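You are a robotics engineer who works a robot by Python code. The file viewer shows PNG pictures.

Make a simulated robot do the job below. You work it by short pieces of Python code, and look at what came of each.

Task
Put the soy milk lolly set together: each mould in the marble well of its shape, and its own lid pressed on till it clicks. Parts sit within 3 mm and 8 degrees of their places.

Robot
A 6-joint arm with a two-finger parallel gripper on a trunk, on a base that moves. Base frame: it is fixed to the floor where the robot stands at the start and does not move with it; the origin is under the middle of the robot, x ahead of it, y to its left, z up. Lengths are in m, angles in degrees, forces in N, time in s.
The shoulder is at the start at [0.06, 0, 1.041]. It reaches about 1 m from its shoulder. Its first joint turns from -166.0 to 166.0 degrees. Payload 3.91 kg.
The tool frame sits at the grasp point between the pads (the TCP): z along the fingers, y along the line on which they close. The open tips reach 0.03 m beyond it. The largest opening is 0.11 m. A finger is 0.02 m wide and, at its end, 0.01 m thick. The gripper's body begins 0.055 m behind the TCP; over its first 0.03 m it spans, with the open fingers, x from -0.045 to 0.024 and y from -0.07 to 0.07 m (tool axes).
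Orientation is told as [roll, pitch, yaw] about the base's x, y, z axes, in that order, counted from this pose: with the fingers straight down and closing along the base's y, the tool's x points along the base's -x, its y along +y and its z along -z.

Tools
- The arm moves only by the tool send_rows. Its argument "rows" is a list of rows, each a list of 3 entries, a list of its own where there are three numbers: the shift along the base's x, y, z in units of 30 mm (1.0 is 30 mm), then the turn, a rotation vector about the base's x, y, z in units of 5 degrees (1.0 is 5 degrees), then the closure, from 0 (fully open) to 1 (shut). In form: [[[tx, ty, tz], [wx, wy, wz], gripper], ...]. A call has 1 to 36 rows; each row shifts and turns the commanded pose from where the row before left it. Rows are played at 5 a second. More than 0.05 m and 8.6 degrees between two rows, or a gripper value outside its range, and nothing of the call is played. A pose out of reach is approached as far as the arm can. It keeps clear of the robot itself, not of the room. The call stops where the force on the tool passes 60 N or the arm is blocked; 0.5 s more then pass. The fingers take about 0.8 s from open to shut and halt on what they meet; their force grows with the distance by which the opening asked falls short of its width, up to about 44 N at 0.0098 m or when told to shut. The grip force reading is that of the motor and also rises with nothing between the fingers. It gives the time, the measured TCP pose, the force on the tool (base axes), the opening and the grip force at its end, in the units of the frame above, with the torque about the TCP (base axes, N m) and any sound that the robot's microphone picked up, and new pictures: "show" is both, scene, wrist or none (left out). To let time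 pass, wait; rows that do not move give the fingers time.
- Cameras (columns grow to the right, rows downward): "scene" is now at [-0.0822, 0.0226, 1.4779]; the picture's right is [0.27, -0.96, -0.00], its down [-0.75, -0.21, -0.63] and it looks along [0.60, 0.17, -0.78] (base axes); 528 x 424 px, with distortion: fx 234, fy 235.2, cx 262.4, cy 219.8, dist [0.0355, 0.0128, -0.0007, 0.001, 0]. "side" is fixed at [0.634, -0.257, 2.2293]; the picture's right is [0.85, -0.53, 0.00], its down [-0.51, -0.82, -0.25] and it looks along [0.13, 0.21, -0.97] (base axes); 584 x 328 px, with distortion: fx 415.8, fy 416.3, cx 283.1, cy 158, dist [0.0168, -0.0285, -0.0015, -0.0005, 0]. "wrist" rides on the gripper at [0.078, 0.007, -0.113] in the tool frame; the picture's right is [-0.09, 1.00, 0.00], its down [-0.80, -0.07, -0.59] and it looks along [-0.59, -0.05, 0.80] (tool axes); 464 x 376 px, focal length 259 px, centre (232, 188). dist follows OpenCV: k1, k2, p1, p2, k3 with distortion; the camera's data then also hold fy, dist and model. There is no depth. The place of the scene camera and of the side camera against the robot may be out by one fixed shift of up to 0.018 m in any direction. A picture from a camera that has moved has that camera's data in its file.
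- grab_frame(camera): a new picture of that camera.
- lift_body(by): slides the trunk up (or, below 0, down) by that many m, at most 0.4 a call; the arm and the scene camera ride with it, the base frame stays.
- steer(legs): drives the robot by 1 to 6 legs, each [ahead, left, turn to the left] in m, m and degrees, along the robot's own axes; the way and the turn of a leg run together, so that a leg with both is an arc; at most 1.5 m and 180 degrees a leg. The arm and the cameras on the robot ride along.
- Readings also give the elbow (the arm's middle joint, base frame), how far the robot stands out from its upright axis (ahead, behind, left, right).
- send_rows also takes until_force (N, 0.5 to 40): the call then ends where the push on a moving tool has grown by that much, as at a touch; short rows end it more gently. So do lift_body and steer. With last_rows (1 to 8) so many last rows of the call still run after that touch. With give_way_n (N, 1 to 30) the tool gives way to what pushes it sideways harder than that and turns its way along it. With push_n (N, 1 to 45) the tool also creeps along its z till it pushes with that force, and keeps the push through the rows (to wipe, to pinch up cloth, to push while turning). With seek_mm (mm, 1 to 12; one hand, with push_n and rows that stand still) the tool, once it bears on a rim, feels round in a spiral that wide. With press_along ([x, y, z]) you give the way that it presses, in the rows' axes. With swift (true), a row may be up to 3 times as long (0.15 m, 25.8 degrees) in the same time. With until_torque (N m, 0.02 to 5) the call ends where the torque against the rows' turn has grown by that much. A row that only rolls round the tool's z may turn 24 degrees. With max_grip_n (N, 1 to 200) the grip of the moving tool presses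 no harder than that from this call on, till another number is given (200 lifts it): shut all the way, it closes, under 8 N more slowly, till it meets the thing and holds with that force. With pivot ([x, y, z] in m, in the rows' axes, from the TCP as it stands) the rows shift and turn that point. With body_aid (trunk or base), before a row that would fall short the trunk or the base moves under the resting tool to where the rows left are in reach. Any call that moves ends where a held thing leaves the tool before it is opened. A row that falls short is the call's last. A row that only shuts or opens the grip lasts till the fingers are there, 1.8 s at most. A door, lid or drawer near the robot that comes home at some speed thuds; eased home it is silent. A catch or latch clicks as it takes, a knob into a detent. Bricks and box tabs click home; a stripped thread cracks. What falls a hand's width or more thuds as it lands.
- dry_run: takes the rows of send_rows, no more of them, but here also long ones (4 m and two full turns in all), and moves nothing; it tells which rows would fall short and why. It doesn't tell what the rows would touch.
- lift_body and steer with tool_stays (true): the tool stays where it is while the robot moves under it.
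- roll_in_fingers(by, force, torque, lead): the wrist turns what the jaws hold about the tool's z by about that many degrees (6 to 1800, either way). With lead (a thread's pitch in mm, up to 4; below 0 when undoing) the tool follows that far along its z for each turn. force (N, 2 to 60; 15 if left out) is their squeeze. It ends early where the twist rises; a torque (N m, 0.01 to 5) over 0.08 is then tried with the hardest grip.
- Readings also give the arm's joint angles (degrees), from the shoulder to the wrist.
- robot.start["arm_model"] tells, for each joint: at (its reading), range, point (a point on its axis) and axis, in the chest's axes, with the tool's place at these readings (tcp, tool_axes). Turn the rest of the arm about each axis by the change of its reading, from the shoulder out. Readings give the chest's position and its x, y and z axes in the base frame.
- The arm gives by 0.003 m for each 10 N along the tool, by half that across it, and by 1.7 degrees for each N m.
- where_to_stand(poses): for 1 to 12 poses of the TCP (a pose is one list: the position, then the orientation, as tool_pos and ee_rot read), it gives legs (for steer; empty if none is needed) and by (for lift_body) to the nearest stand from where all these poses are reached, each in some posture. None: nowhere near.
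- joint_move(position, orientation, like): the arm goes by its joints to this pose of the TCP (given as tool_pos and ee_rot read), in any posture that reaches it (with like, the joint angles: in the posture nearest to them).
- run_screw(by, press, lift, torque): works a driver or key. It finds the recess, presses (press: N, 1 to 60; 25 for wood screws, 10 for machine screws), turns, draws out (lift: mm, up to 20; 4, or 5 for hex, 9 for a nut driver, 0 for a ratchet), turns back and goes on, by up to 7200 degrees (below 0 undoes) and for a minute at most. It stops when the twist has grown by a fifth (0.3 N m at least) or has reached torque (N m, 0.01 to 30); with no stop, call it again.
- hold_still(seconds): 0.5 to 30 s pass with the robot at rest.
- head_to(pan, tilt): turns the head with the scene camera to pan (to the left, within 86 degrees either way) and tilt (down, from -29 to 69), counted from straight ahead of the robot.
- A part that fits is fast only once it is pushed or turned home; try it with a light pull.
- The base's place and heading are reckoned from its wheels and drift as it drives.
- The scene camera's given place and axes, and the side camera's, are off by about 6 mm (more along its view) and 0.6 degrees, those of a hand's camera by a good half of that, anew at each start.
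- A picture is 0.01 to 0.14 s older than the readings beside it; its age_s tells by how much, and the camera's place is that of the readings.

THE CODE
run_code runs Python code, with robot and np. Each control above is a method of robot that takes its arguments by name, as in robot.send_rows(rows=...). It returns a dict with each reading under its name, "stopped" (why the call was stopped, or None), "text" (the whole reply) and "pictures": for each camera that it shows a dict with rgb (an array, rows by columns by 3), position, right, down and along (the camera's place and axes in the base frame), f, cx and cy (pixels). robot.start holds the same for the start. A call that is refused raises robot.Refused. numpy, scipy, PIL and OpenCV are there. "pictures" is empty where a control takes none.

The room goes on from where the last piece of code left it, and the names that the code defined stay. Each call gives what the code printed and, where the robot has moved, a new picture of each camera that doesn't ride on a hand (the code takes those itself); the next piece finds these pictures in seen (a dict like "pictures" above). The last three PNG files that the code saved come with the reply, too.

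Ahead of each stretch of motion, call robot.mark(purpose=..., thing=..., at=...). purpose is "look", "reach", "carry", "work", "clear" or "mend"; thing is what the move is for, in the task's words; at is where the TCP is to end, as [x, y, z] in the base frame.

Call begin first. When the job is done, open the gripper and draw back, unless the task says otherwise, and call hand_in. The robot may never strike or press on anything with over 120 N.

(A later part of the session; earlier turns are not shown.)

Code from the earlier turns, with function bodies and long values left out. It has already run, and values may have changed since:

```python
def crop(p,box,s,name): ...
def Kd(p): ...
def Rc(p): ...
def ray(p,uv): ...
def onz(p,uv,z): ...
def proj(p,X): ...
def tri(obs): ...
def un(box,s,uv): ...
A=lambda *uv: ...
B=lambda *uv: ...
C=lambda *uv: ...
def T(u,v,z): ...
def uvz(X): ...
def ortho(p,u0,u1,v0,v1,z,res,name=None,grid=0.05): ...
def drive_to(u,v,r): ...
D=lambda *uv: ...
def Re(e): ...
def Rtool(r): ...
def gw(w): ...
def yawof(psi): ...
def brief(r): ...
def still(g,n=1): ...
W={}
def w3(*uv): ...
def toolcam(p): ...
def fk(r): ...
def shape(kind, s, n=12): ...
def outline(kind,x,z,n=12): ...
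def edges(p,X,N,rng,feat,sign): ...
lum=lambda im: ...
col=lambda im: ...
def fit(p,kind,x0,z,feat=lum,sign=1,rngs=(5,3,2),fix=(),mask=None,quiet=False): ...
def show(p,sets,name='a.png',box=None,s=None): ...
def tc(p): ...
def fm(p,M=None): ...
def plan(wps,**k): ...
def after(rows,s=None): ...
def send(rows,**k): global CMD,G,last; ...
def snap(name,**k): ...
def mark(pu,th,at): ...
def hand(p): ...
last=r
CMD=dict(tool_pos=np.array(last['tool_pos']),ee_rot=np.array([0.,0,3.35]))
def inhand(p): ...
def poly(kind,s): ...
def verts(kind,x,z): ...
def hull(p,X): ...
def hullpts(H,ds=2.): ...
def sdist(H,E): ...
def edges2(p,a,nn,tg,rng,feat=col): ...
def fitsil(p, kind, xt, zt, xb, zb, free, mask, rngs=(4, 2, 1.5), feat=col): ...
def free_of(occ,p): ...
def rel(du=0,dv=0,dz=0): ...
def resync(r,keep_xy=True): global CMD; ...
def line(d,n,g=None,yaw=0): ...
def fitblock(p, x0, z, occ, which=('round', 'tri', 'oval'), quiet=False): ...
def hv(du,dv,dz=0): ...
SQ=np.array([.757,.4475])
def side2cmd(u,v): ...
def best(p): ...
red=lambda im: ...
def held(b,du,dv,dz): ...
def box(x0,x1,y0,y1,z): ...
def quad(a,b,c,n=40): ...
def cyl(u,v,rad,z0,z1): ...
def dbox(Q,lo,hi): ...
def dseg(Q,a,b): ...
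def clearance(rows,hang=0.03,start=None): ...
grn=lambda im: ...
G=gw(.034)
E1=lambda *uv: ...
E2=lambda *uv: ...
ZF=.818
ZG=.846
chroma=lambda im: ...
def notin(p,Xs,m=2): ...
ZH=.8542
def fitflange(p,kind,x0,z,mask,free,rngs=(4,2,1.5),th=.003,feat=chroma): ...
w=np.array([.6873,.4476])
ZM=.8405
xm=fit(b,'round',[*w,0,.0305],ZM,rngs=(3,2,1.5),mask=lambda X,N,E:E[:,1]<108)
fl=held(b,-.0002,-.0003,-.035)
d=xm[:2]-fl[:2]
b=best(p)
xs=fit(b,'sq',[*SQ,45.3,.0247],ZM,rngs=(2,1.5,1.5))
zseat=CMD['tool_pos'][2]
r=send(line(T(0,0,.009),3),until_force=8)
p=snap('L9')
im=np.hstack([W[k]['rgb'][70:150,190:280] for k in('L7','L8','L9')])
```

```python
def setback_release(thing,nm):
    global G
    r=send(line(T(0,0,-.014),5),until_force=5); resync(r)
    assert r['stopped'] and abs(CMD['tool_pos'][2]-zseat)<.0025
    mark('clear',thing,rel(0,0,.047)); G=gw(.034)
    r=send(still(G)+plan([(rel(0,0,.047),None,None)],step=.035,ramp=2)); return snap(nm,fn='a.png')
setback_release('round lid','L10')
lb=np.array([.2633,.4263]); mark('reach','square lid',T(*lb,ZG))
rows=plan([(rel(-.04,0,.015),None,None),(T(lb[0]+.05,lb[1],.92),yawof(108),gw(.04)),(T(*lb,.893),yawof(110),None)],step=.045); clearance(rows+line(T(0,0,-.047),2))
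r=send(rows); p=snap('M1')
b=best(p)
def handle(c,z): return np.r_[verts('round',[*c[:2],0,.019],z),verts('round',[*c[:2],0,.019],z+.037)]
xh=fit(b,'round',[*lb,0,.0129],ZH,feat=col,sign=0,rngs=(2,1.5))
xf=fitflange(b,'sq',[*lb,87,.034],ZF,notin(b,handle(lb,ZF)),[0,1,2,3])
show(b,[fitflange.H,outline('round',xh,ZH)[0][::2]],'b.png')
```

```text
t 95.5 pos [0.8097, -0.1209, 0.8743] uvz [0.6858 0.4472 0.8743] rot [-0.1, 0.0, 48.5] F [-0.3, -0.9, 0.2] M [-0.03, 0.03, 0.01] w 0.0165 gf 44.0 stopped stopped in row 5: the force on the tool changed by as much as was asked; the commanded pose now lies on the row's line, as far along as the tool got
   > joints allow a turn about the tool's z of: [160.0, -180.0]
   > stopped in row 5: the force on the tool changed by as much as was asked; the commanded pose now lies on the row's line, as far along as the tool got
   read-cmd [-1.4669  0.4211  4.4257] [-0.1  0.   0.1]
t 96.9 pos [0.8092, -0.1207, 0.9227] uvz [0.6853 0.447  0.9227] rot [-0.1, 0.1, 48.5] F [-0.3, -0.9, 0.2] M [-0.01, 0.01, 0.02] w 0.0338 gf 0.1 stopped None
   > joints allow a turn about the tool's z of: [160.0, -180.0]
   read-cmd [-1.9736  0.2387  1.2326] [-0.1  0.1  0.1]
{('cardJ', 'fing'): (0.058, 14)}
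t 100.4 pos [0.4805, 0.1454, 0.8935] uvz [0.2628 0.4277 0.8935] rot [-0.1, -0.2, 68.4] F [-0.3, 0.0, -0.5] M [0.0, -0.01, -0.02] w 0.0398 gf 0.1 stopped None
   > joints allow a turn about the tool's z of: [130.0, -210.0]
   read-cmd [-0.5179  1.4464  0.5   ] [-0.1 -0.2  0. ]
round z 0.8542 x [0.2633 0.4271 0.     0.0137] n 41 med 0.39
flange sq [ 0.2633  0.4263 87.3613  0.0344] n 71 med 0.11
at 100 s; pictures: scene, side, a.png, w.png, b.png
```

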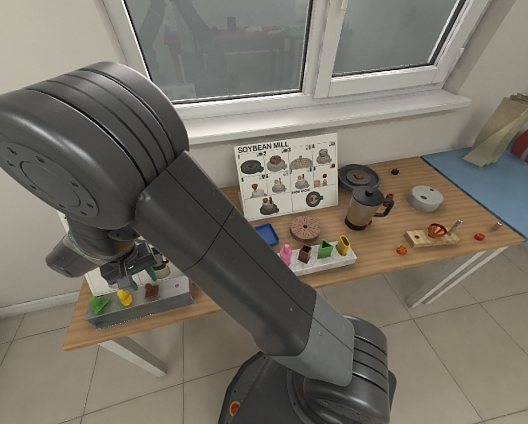

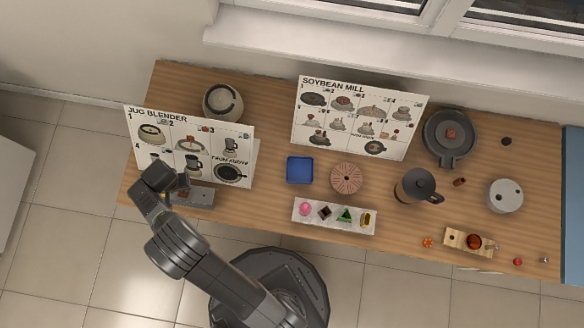

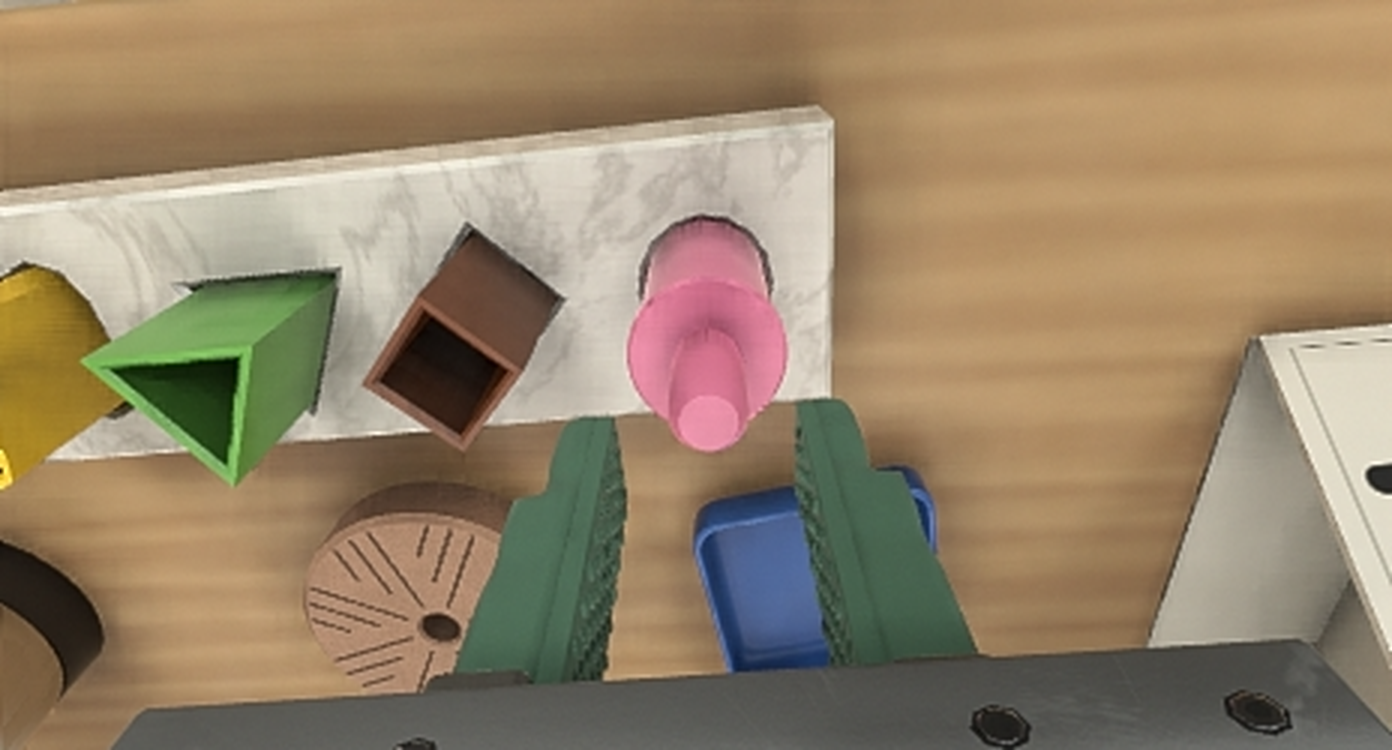

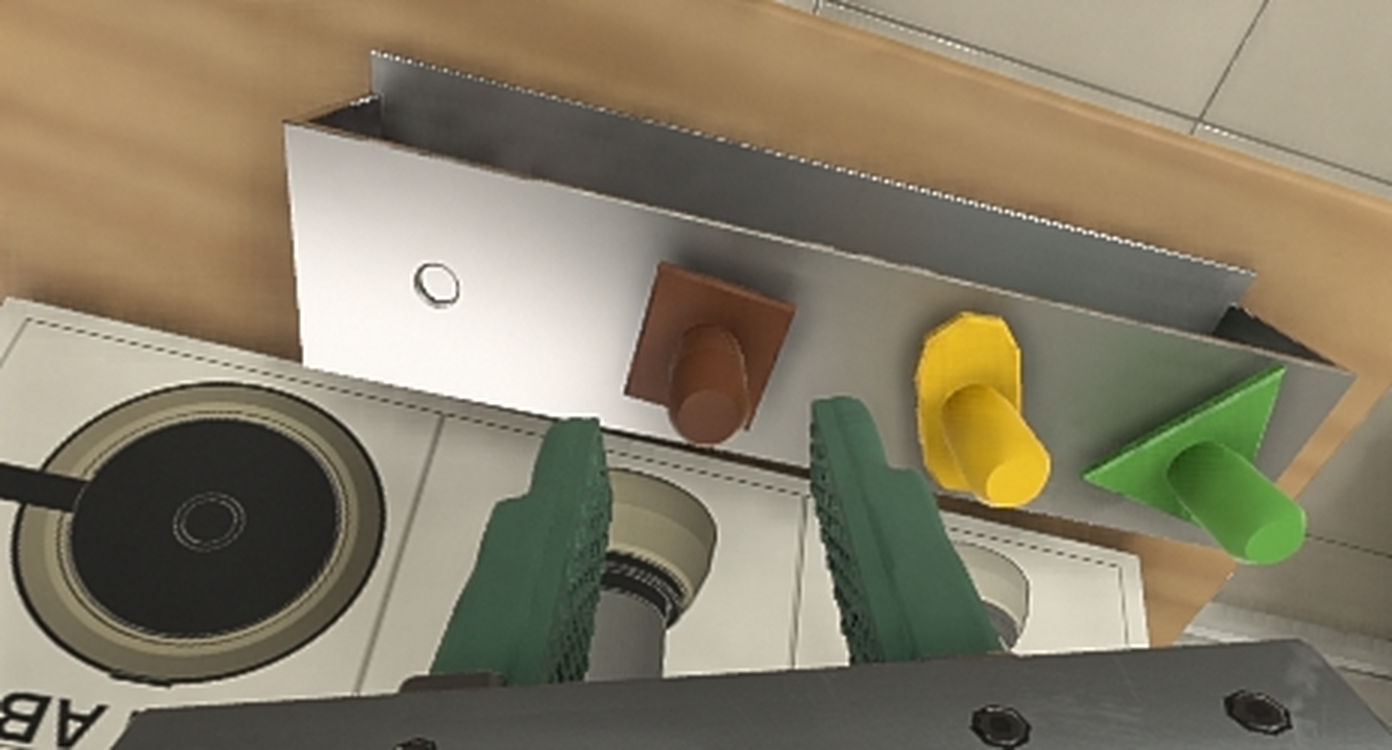

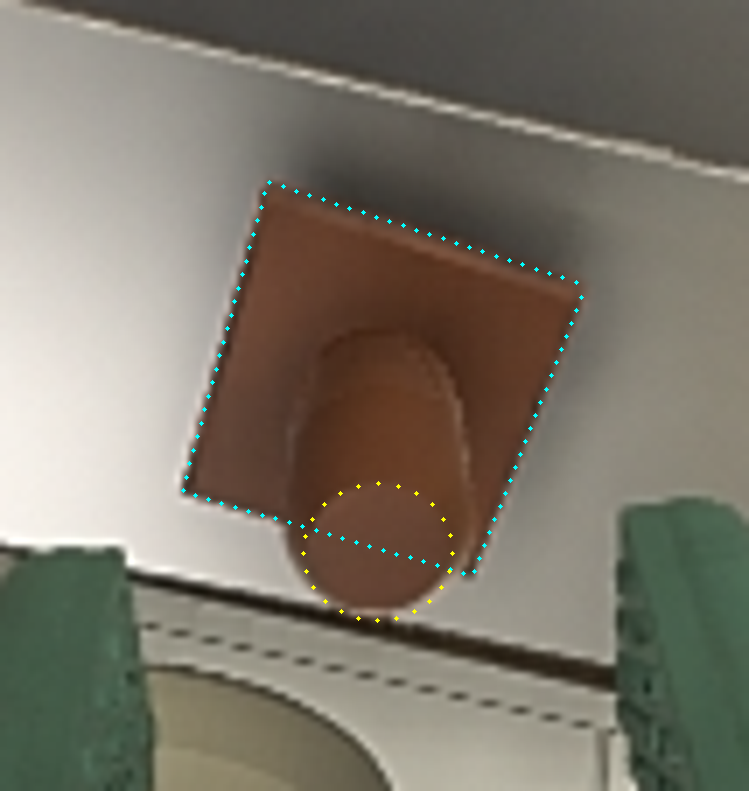

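```python
ly=uvz(onz(b,w3(1017,480),ZH))[:2]; lg=uvz(onz(b,w3(1274,541),ZH))[:2]; print(ly,lg)
xfy=fitflange(b,'oval',[*ly,108,.025,.049],ZF,notin(b,handle(ly,ZF)),[0,1,2,3,4]); Hy=fitflange.H
cg=[uvz(onz(b,w3(*a),ZF))[:2] for a in[(1086,474),(1287,368)]]; ag=np.degrees(np.arctan2(*(cg[0]-lg)[::-1])); print(cg,ag)
xfg=fitflange(b,'tri',[*lg,ag,.030],ZF,notin(b,handle(lg,ZF)),[0,1,2,3]); show(b,[Hy,fitflange.H],'b.png')
r=send(plan([(T(.2633,.4263,ZG),None,None)],step=.022,ramp=2)); p=snap('M2')
q=inhand(p); xf=fitflange(q,'sq',[0,0,67.3,.0342],-.0285,lambda a:a[:,1]<131,[0,1,2])
assert np.hypot(*xf[:2])<.0025 and abs(xf[2]-67.3)<2
r=send(still(1.0),max_grip_n=42); p=snap('M3')
q=inhand(p); zf=ZF-best(p)['hand'][2]; print(zf)
xf=fitflange(q,'sq',xf,zf,lambda a:a[:,1]<131,[0,1,2]); show(q,[fitflange.H,fitflange.E])
```

```text
[0.1918 0.4234] [0.1242 0.4228]
flange oval [  0.1919   0.4237 118.6437   0.0254   0.0499] n 57 med 0.23
[array([0.1522, 0.4329]), array([0.1197, 0.3922])] 19.85383276085001
flange tri [ 0.124   0.4225 22.9892  0.031 ] n 75 med 0.11
t 101.6 pos [0.4798, 0.144, 0.8471] uvz [0.2632 0.4262 0.8471] rot [-0.1, -0.2, 68.4] F [-0.1, -0.8, -0.2] M [-0.01, 0.0, -0.01] w 0.0398 gf 0.0 stopped None
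   > joints allow a turn about the tool's z of: [130.0, -210.0]
   read-cmd [-0.1119 -0.0653  1.1   ] [-0.1 -0.2  0. ]
flange sq [-0.0007 -0.0004 67.7233  0.0342] n 41 med 0.1
t 102.4 pos [0.4797, 0.1454, 0.8461] uvz [0.2622 0.4272 0.8461] rot [-0.2, -0.1, 68.4] F [1.0, -0.5, 0.4] M [0.02, 0.02, -0.03] w 0.0167 gf 44.5 stopped None
   > mean force: [-0.33, -0.22, -0.03]
   > joints allow a turn about the tool's z of: [130.0, -210.0]
   read-cmd [-1.1161  0.9152  0.1   ] [-0.2 -0.1  0. ]
-0.028590124292915298
flange sq [-0.0005 -0.0012 67.1601  0.0342] n 42 med 0.09
at 102 s; pictures: scene, side, b.png, w.png, a.png
```

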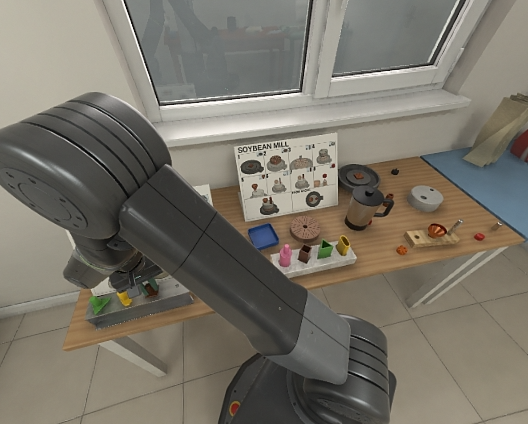

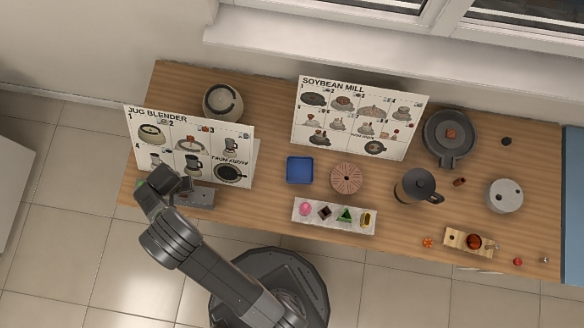

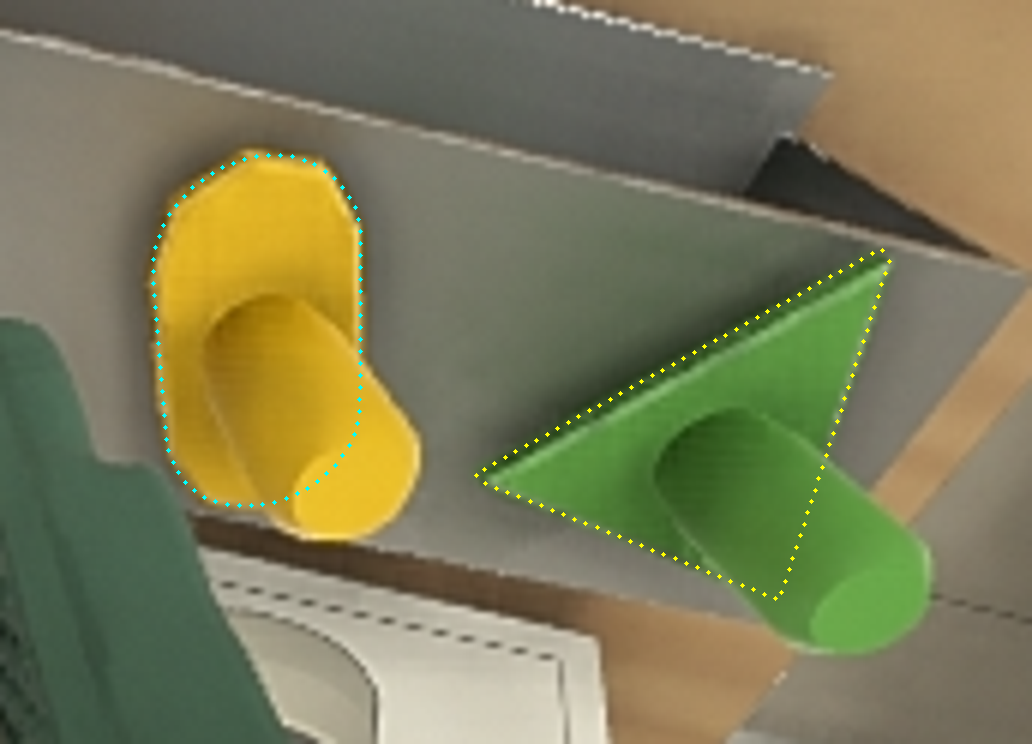

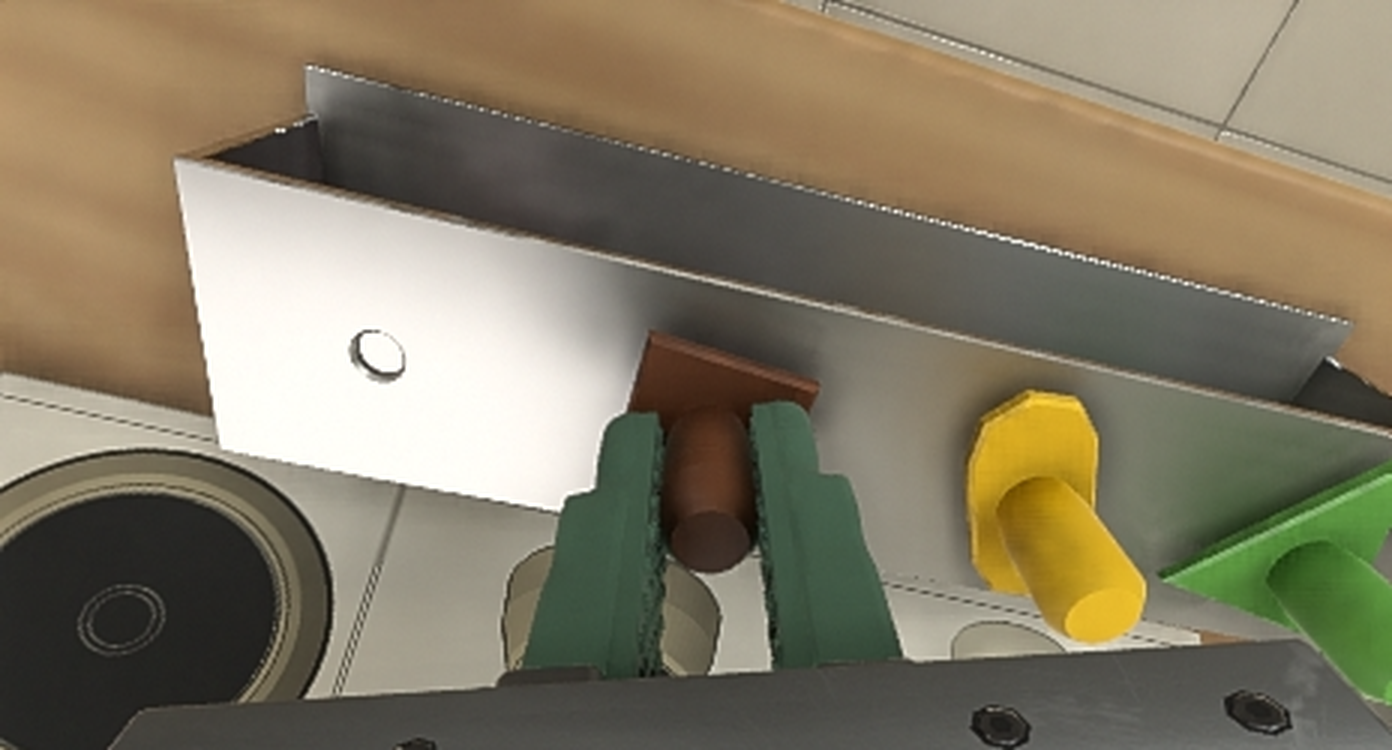

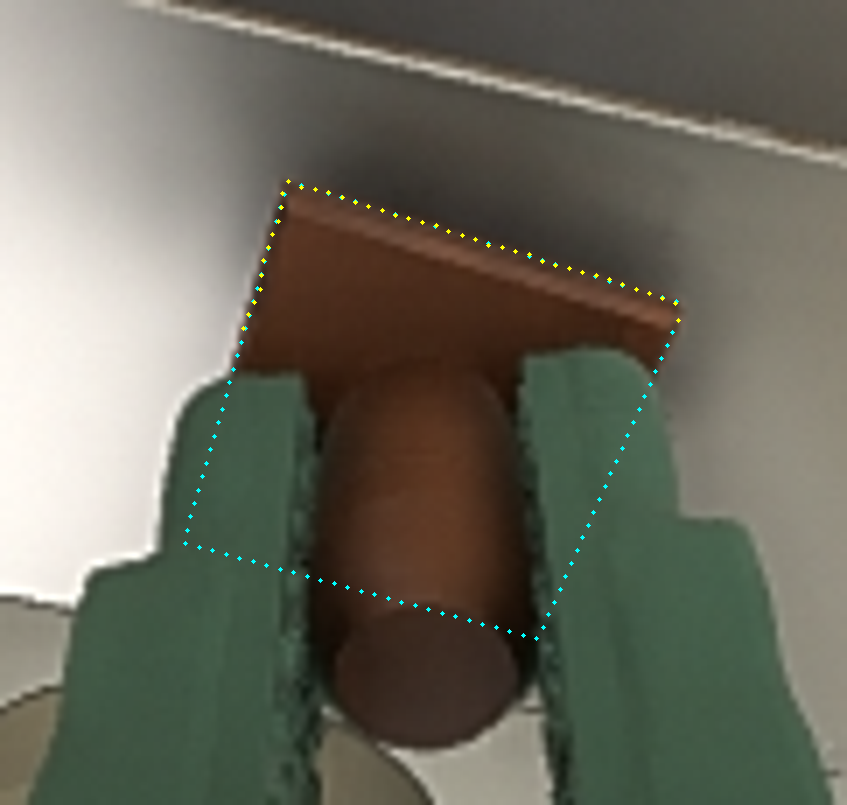

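```python
def aim(m,psi,xf):
    a=np.radians(psi); return np.array(m)-np.array([np.sin(a),-np.cos(a)])*xf[0]-np.array([np.cos(a),np.sin(a)])*(xf[1]+.0003)
def carry_lid(tp,psi):
    c=uvz(CMD['tool_pos'])
    rows=plan([(T(c[0],c[1],.955),None,None),(T(c[0]+.08,c[1],.995),None,None),(T(tp[0]-.025,tp[1],1.002),yawof(psi),None),(T(*tp,.975),None,None),(T(*tp,.945),None,None)],step=.042,blend=.014)
    clearance(rows,hang=.09); print([tuple(np.round(uvz(after(rows[:i+1])['tool_pos']),3).tolist()) for i in range(len(rows))]); return rows
psi=45.3+90-xf[2]; tp=aim([.7565,.4477],psi,xf); mark('carry','square lid',T(*tp,.874))
r=send(carry_lid(tp,psi)); p=snap('M4')
q=inhand(p); xf2=fitflange(q,'sq',xf,zf,lambda a:a[:,1]<131,[0,1,2],rngs=(2,1.5),feat=col)
b=best(p); xs=fit(b,'sq',[.7565,.4478,45.3,.0248],ZM,rngs=(2,1.5,1.5),mask=lambda X,N,E:E[:,1]<109,fix=(3,))
xt=fit(b,'tri',[.8265,.4487,90,.0208],ZM,rngs=(2,1.5,1.5),mask=lambda X,N,E:E[:,1]<140)
print(held(b,xf[0],xf[1]+.0003,-.035),b['e'],b['e'][2]+41.6-90+xf[2])
show(b,[outline('sq',xs,ZM)[0],fitflange.H,outline('tri',xt,ZM)[0]])
```

```text
{('cardJ', 'fing'): (0.029, 0)}
[(0.263, 0.426, 0.86), (0.263, 0.426, 0.887), (0.263, 0.426, 0.928), (0.277, 0.426, 0.961), (0.312, 0.426, 0.979), (0.35, 0.427, 0.994), (0.39, 0.429, 0.996), (0.431, 0.431, 0.997), (0.472, 0.434, 0.997), (0.513, 0.436, 0.998), (0.554, 0.438, 0.999), (0.595, 0.441, 1.0), (0.636, 0.443, 1.0), (0.676, 0.445, 1.001), (0.717, 0.447, 1.001), (0.749, 0.448, 0.982), (0.757, 0.448, 0.958), (0.757, 0.448, 0.945)]
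t 107.2 pos [0.8629, -0.1654, 0.9463] uvz [0.7551 0.4492 0.9463] rot [-0.1, 0.0, 26.7] F [0.4, -0.2, 0.4] M [0.0, -0.05, 0.02] w 0.0167 gf 44.4 stopped None
   > joints allow a turn about the tool's z of: [150.0, -190.0]
   read-cmd [-2.2102  0.8564  1.3   ] [-0.1     0.      0.1601]
flange sq [-0.0003 -0.0014 67.184   0.0342] n 44 med 0.15
sq z 0.8405 x [ 0.7574  0.4477 44.7039  0.0248] n 29 med 0.2
tri z 0.8405 x [ 0.8265  0.4485 89.8937  0.0209] n 19 med 0.11
[0.756  0.4483 0.9107] [-0.1062 -0.0373 26.6605] 45.42056210872518
at 107 s; pictures: scene, side, w.png, a.png
```

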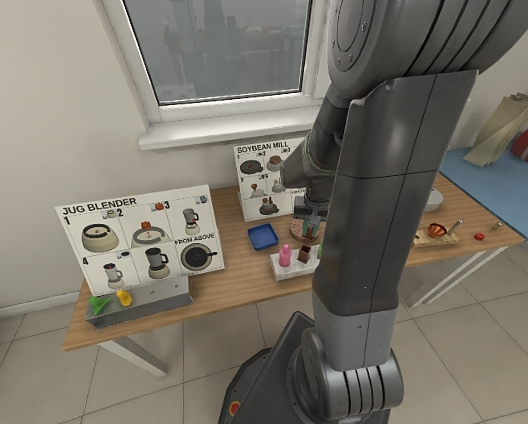

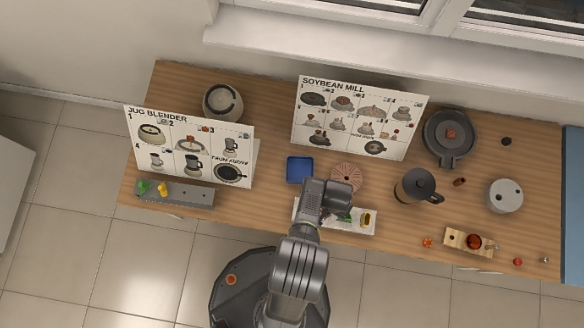

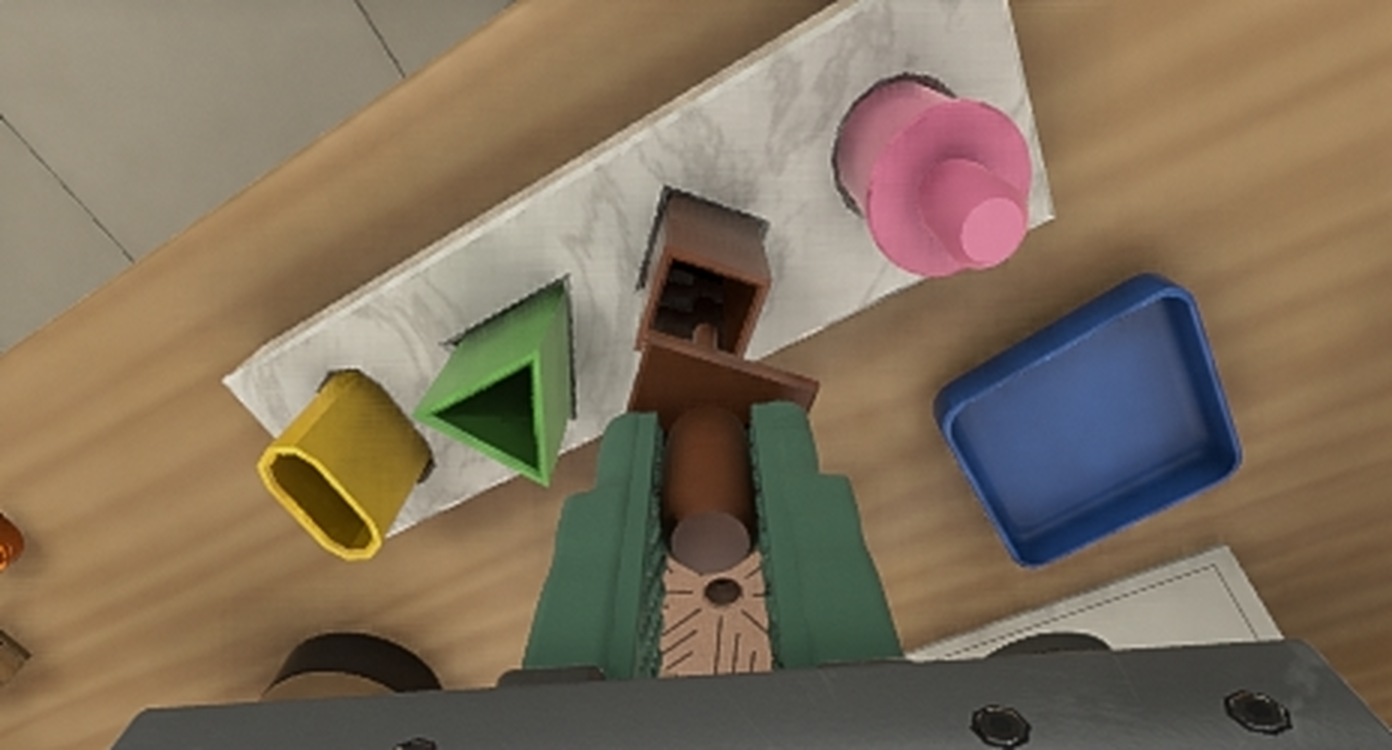

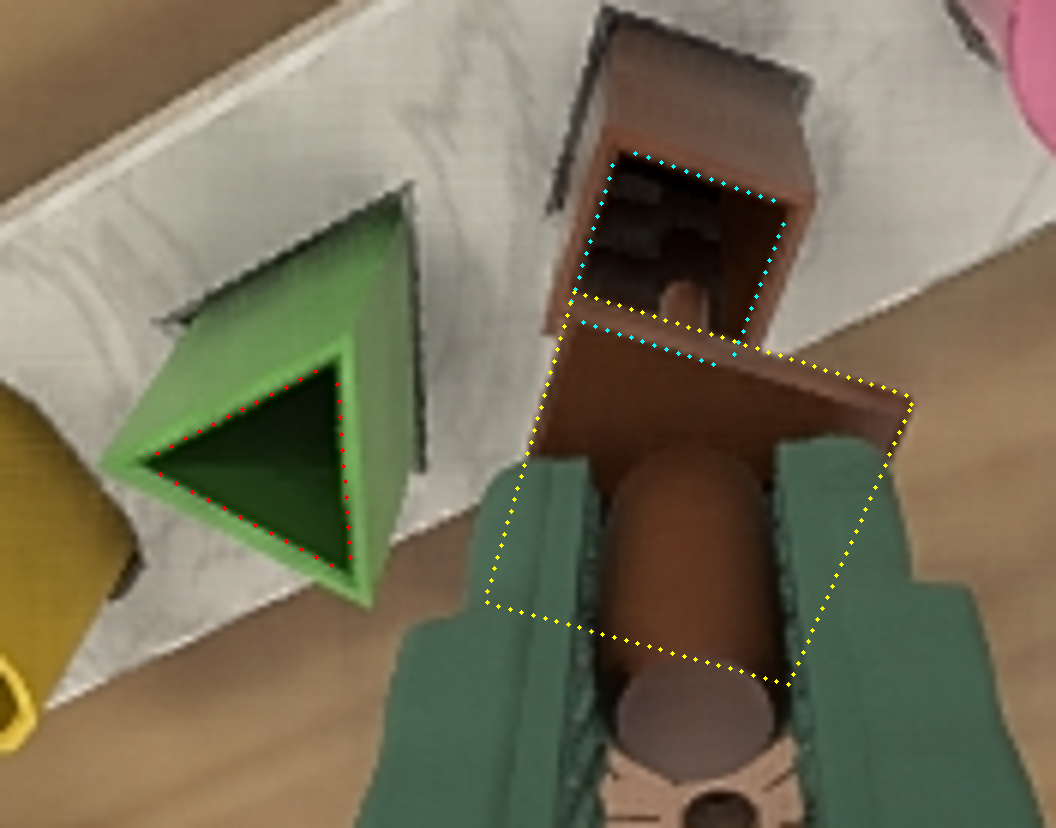

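```python
xt=fit(b,'tri',[.8265,.4487,90,.0208],ZM,rngs=(2,1.5,1.5)); dsq=np.array([.7572,.4478])-xt[:2]
r=send(plan([(rel(.0008,-.0003,-.058),None,None)],step=.02,ramp=2)); p=snap('M5',fn='a.png')
b=best(p); xt=fit(b,'tri',[.8265,.4487,90,.0208],ZM,rngs=(3,1.5,1.5),mask=lambda X,N,E:E[:,0]<166,fix=(3,))
d=xt[:2]+dsq-held(b,xf[0],xf[1]+.0002,-.035)[:2]; print(d,b['e'])
assert np.hypot(*d)<.0015
mark('work','square lid',rel(0,0,-.013))
r=send(line(T(d[0]*.5,d[1]*.5,-.008),2)+line(T(0,0,-.018),9),until_force=25); p=snap('M6')
```

```text
tri z 0.8405 x [ 0.8264  0.4486 90.2519  0.0209] n 36 med 0.1
t 108.4 pos [0.8636, -0.1678, 0.8857] uvz [0.7572 0.4479 0.8857] rot [-0.1, 0.0, 26.7] F [-1.0, -0.3, -0.1] M [0.01, 0.02, -0.01] w 0.0167 gf 44.0 stopped None
   > joints allow a turn about the tool's z of: [150.0, -190.0]
   read-cmd [-0.8933 -0.1736 -1.3   ] [-0.1     0.      0.1601]
tri z 0.8405 x [ 0.8272  0.4489 89.9663  0.0208] n 32 med 0.11
[0.0009 0.0005] [-0.1277 -0.0329 26.7076]
t 111.0 pos [0.8643, -0.1667, 0.8734] uvz [0.757  0.4492 0.8734] rot [0.1, 0.1, 26.7] F [-2.4, 0.5, 3.4] M [0.02, 0.12, 0.02] w 0.0167 gf 44.8 stopped stopped in row 10: the force on the tool changed by as much as was asked; the commanded pose now lies on the row's line, as far along as the tool got
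   > joints allow a turn about the tool's z of: [150.0, -190.0]
   > heard: snap
   > stopped in row 10: the force on the tool changed by as much as was asked; the commanded pose now lies on the row's line, as far along as the tool got
   read-cmd [-1.5507  0.8662 12.4   ] [0.1    0.1    0.1601]
at 111 s; pictures: scene, side, a.png, w.png
```

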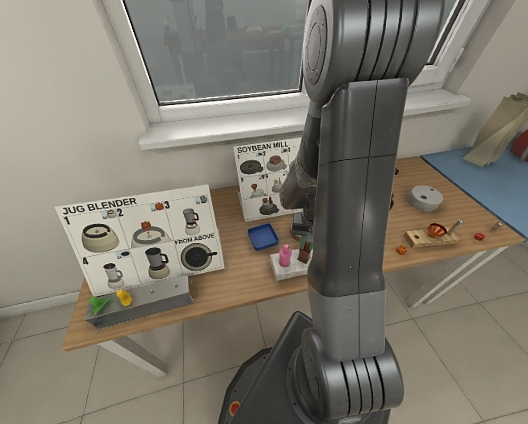

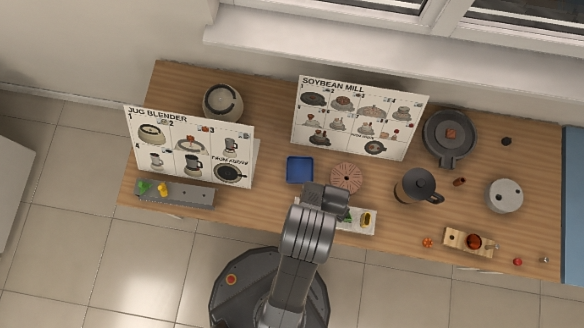

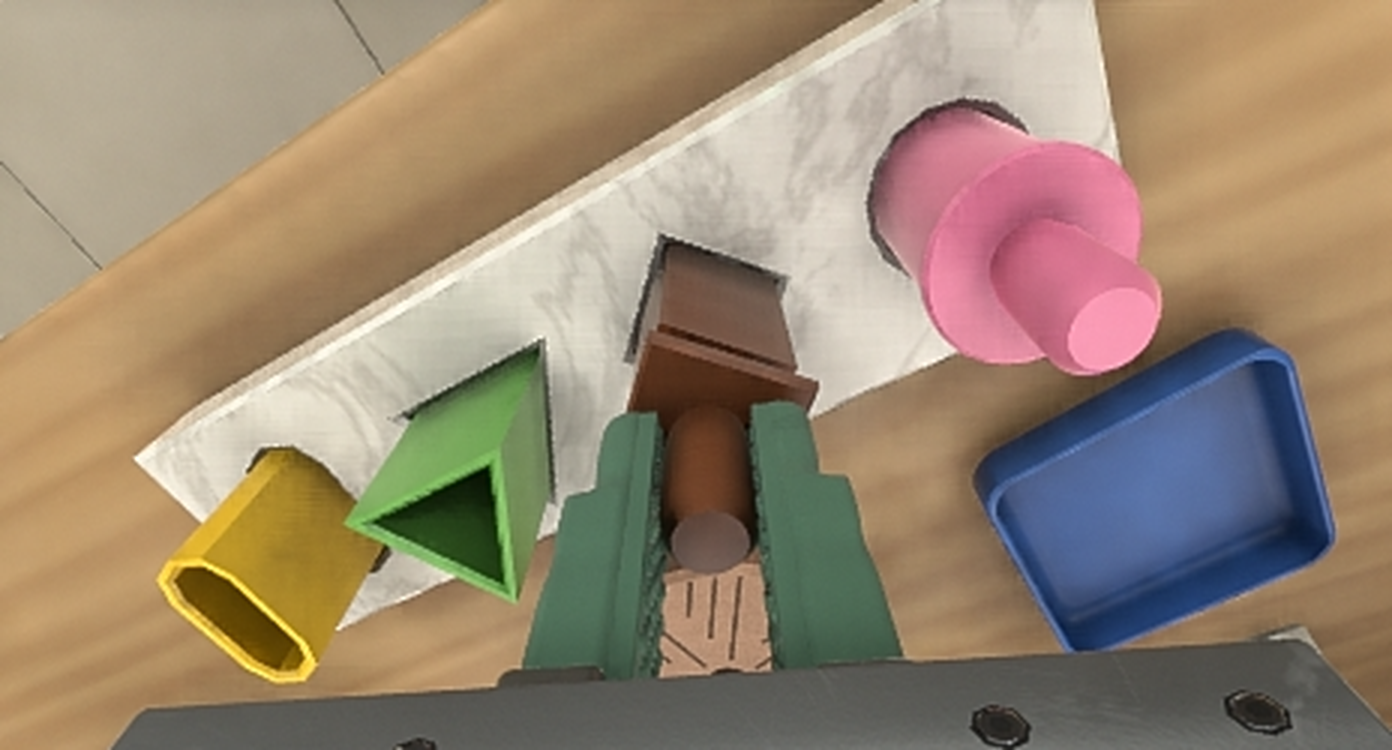

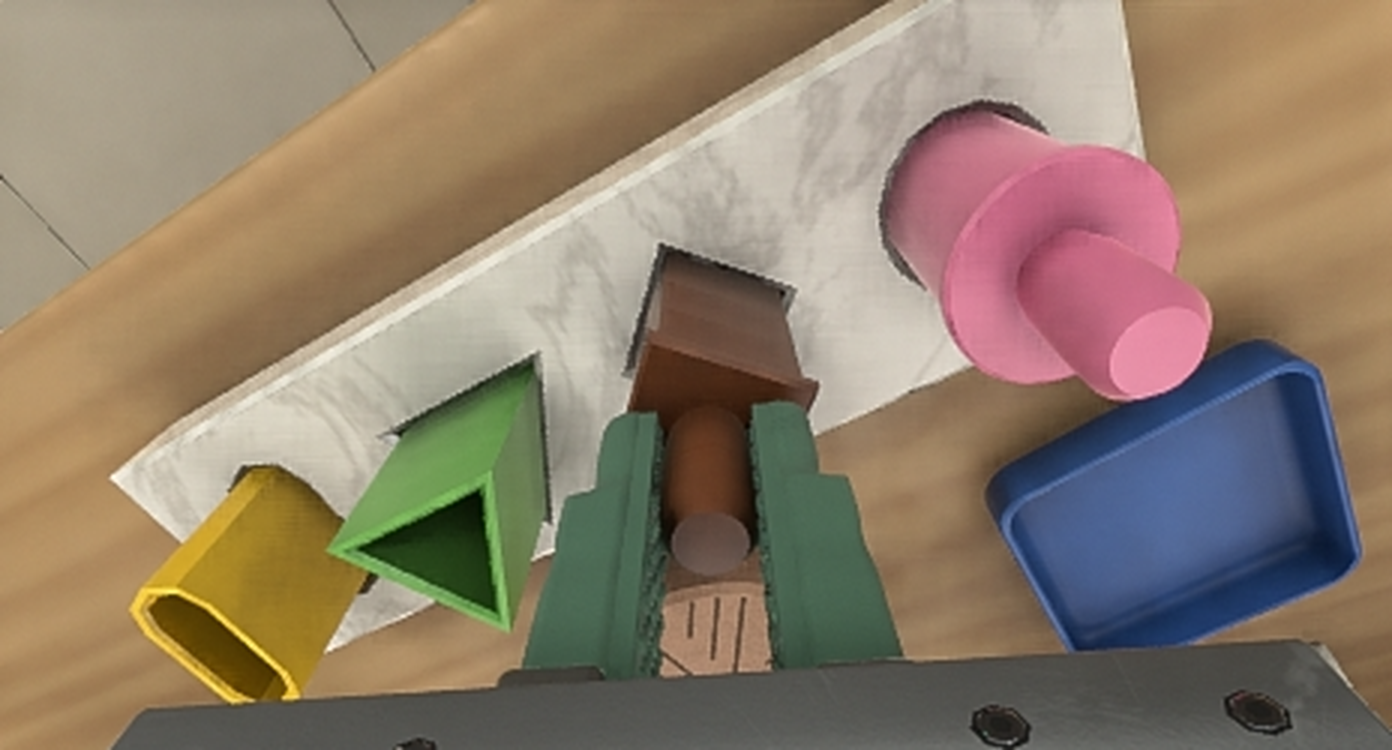

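```python
resync(last); zseat=CMD['tool_pos'][2]
r=send(line([-.0007,0,.009],3),until_force=8); p=snap('M7',fn=None)
im=np.hstack([W[k]['rgb'][70:150,190:280] for k in('M5','M6','M7')]); crop(im,(0,0,270,80),5,'a.png')
```

```text
t 111.9 pos [0.8643, -0.1673, 0.8823] uvz [0.7574 0.4487 0.8823] rot [-0.1, -0.1, 26.7] F [-0.4, -0.1, -1.2] M [0.0, 0.01, 0.01] w 0.0167 gf 44.0 stopped None
   > joints allow a turn about the tool's z of: [150.0, -190.0]
   read-cmd [-0.6289  0.8822 -0.9118] [-0.1    -0.1     0.1601]
at 112 s; pictures: scene, side, a.png
```

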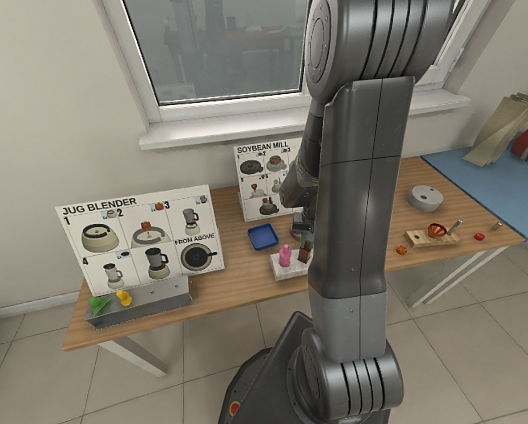

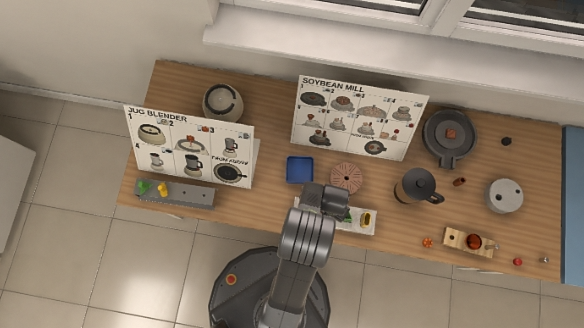

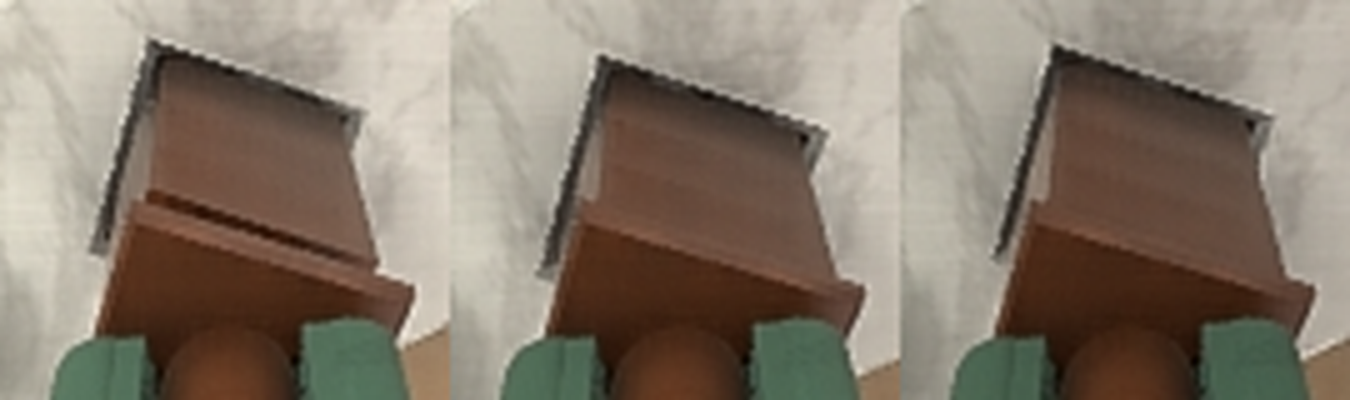

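```python
setback_release('square lid','M8')
lg=np.array([.1242,.4226]); mark('reach','triangular lid',T(*lg,ZG))
rows=plan([(rel(-.035,0,.018),None,None),(T(lg[0]+.05,lg[1],.92),yawof(116),gw(.04)),(T(*lg,.893),yawof(118),None)],step=.045); clearance(rows+line(T(0,0,-.047),2))
r=send(rows); p=snap('N1')
b=best(p)
xf=fitflange(b,'tri',[*lg,23,.0305],ZF,notin(b,handle(lg,ZF)),[0,1,2,3])
show(b,[fitflange.H,outline('round',[*xf[:2],0,.0129],ZH)[0][::2]],'b.png')
```

```text
t 113.4 pos [0.864, -0.1676, 0.8743] uvz [0.7574 0.4483 0.8743] rot [0.0, -0.1, 26.7] F [-0.4, -0.4, -0.7] M [-0.02, -0.02, -0.01] w 0.0167 gf 44.3 stopped stopped in row 5: the force on the tool changed by as much as was asked; the commanded pose now lies on the row's line, as far along as the tool got
   > joints allow a turn about the tool's z of: [150.0, -190.0]
   > stopped in row 5: the force on the tool changed by as much as was asked; the commanded pose now lies on the row's line, as far along as the tool got
   read-cmd [-0.654   0.4587  5.0882] [ 0.     -0.1     0.1601]
t 114.9 pos [0.8638, -0.1669, 0.9217] uvz [0.7568 0.4487 0.9217] rot [0.0, -0.1, 26.7] F [0.1, -0.3, 0.3] M [0.01, 0.01, 0.01] w 0.0338 gf 0.1 stopped None
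   > joints allow a turn about the tool's z of: [150.0, -190.0]
   read-cmd [-1.2683  0.8494  0.3451] [ 0.     -0.1     0.1601]
{('cardJ', 'fing'): (0.056, 19)}
t 119.2 pos [0.3718, 0.2351, 0.8931] uvz [0.1219 0.4227 0.8931] rot [-0.1, -0.1, 76.5] F [0.2, -0.8, 0.2] M [-0.03, -0.01, -0.03] w 0.0394 gf 0.1 stopped None
   > joints allow a turn about the tool's z of: [130.0, -210.0]
   read-cmd [-2.2577  0.0551  0.1   ] [-0.1 -0.1  0.1]
flange tri [ 0.1238  0.423  22.3345  0.0308] n 88 med 0.1
at 119 s; pictures: scene, side, a.png, w.png, b.png
```

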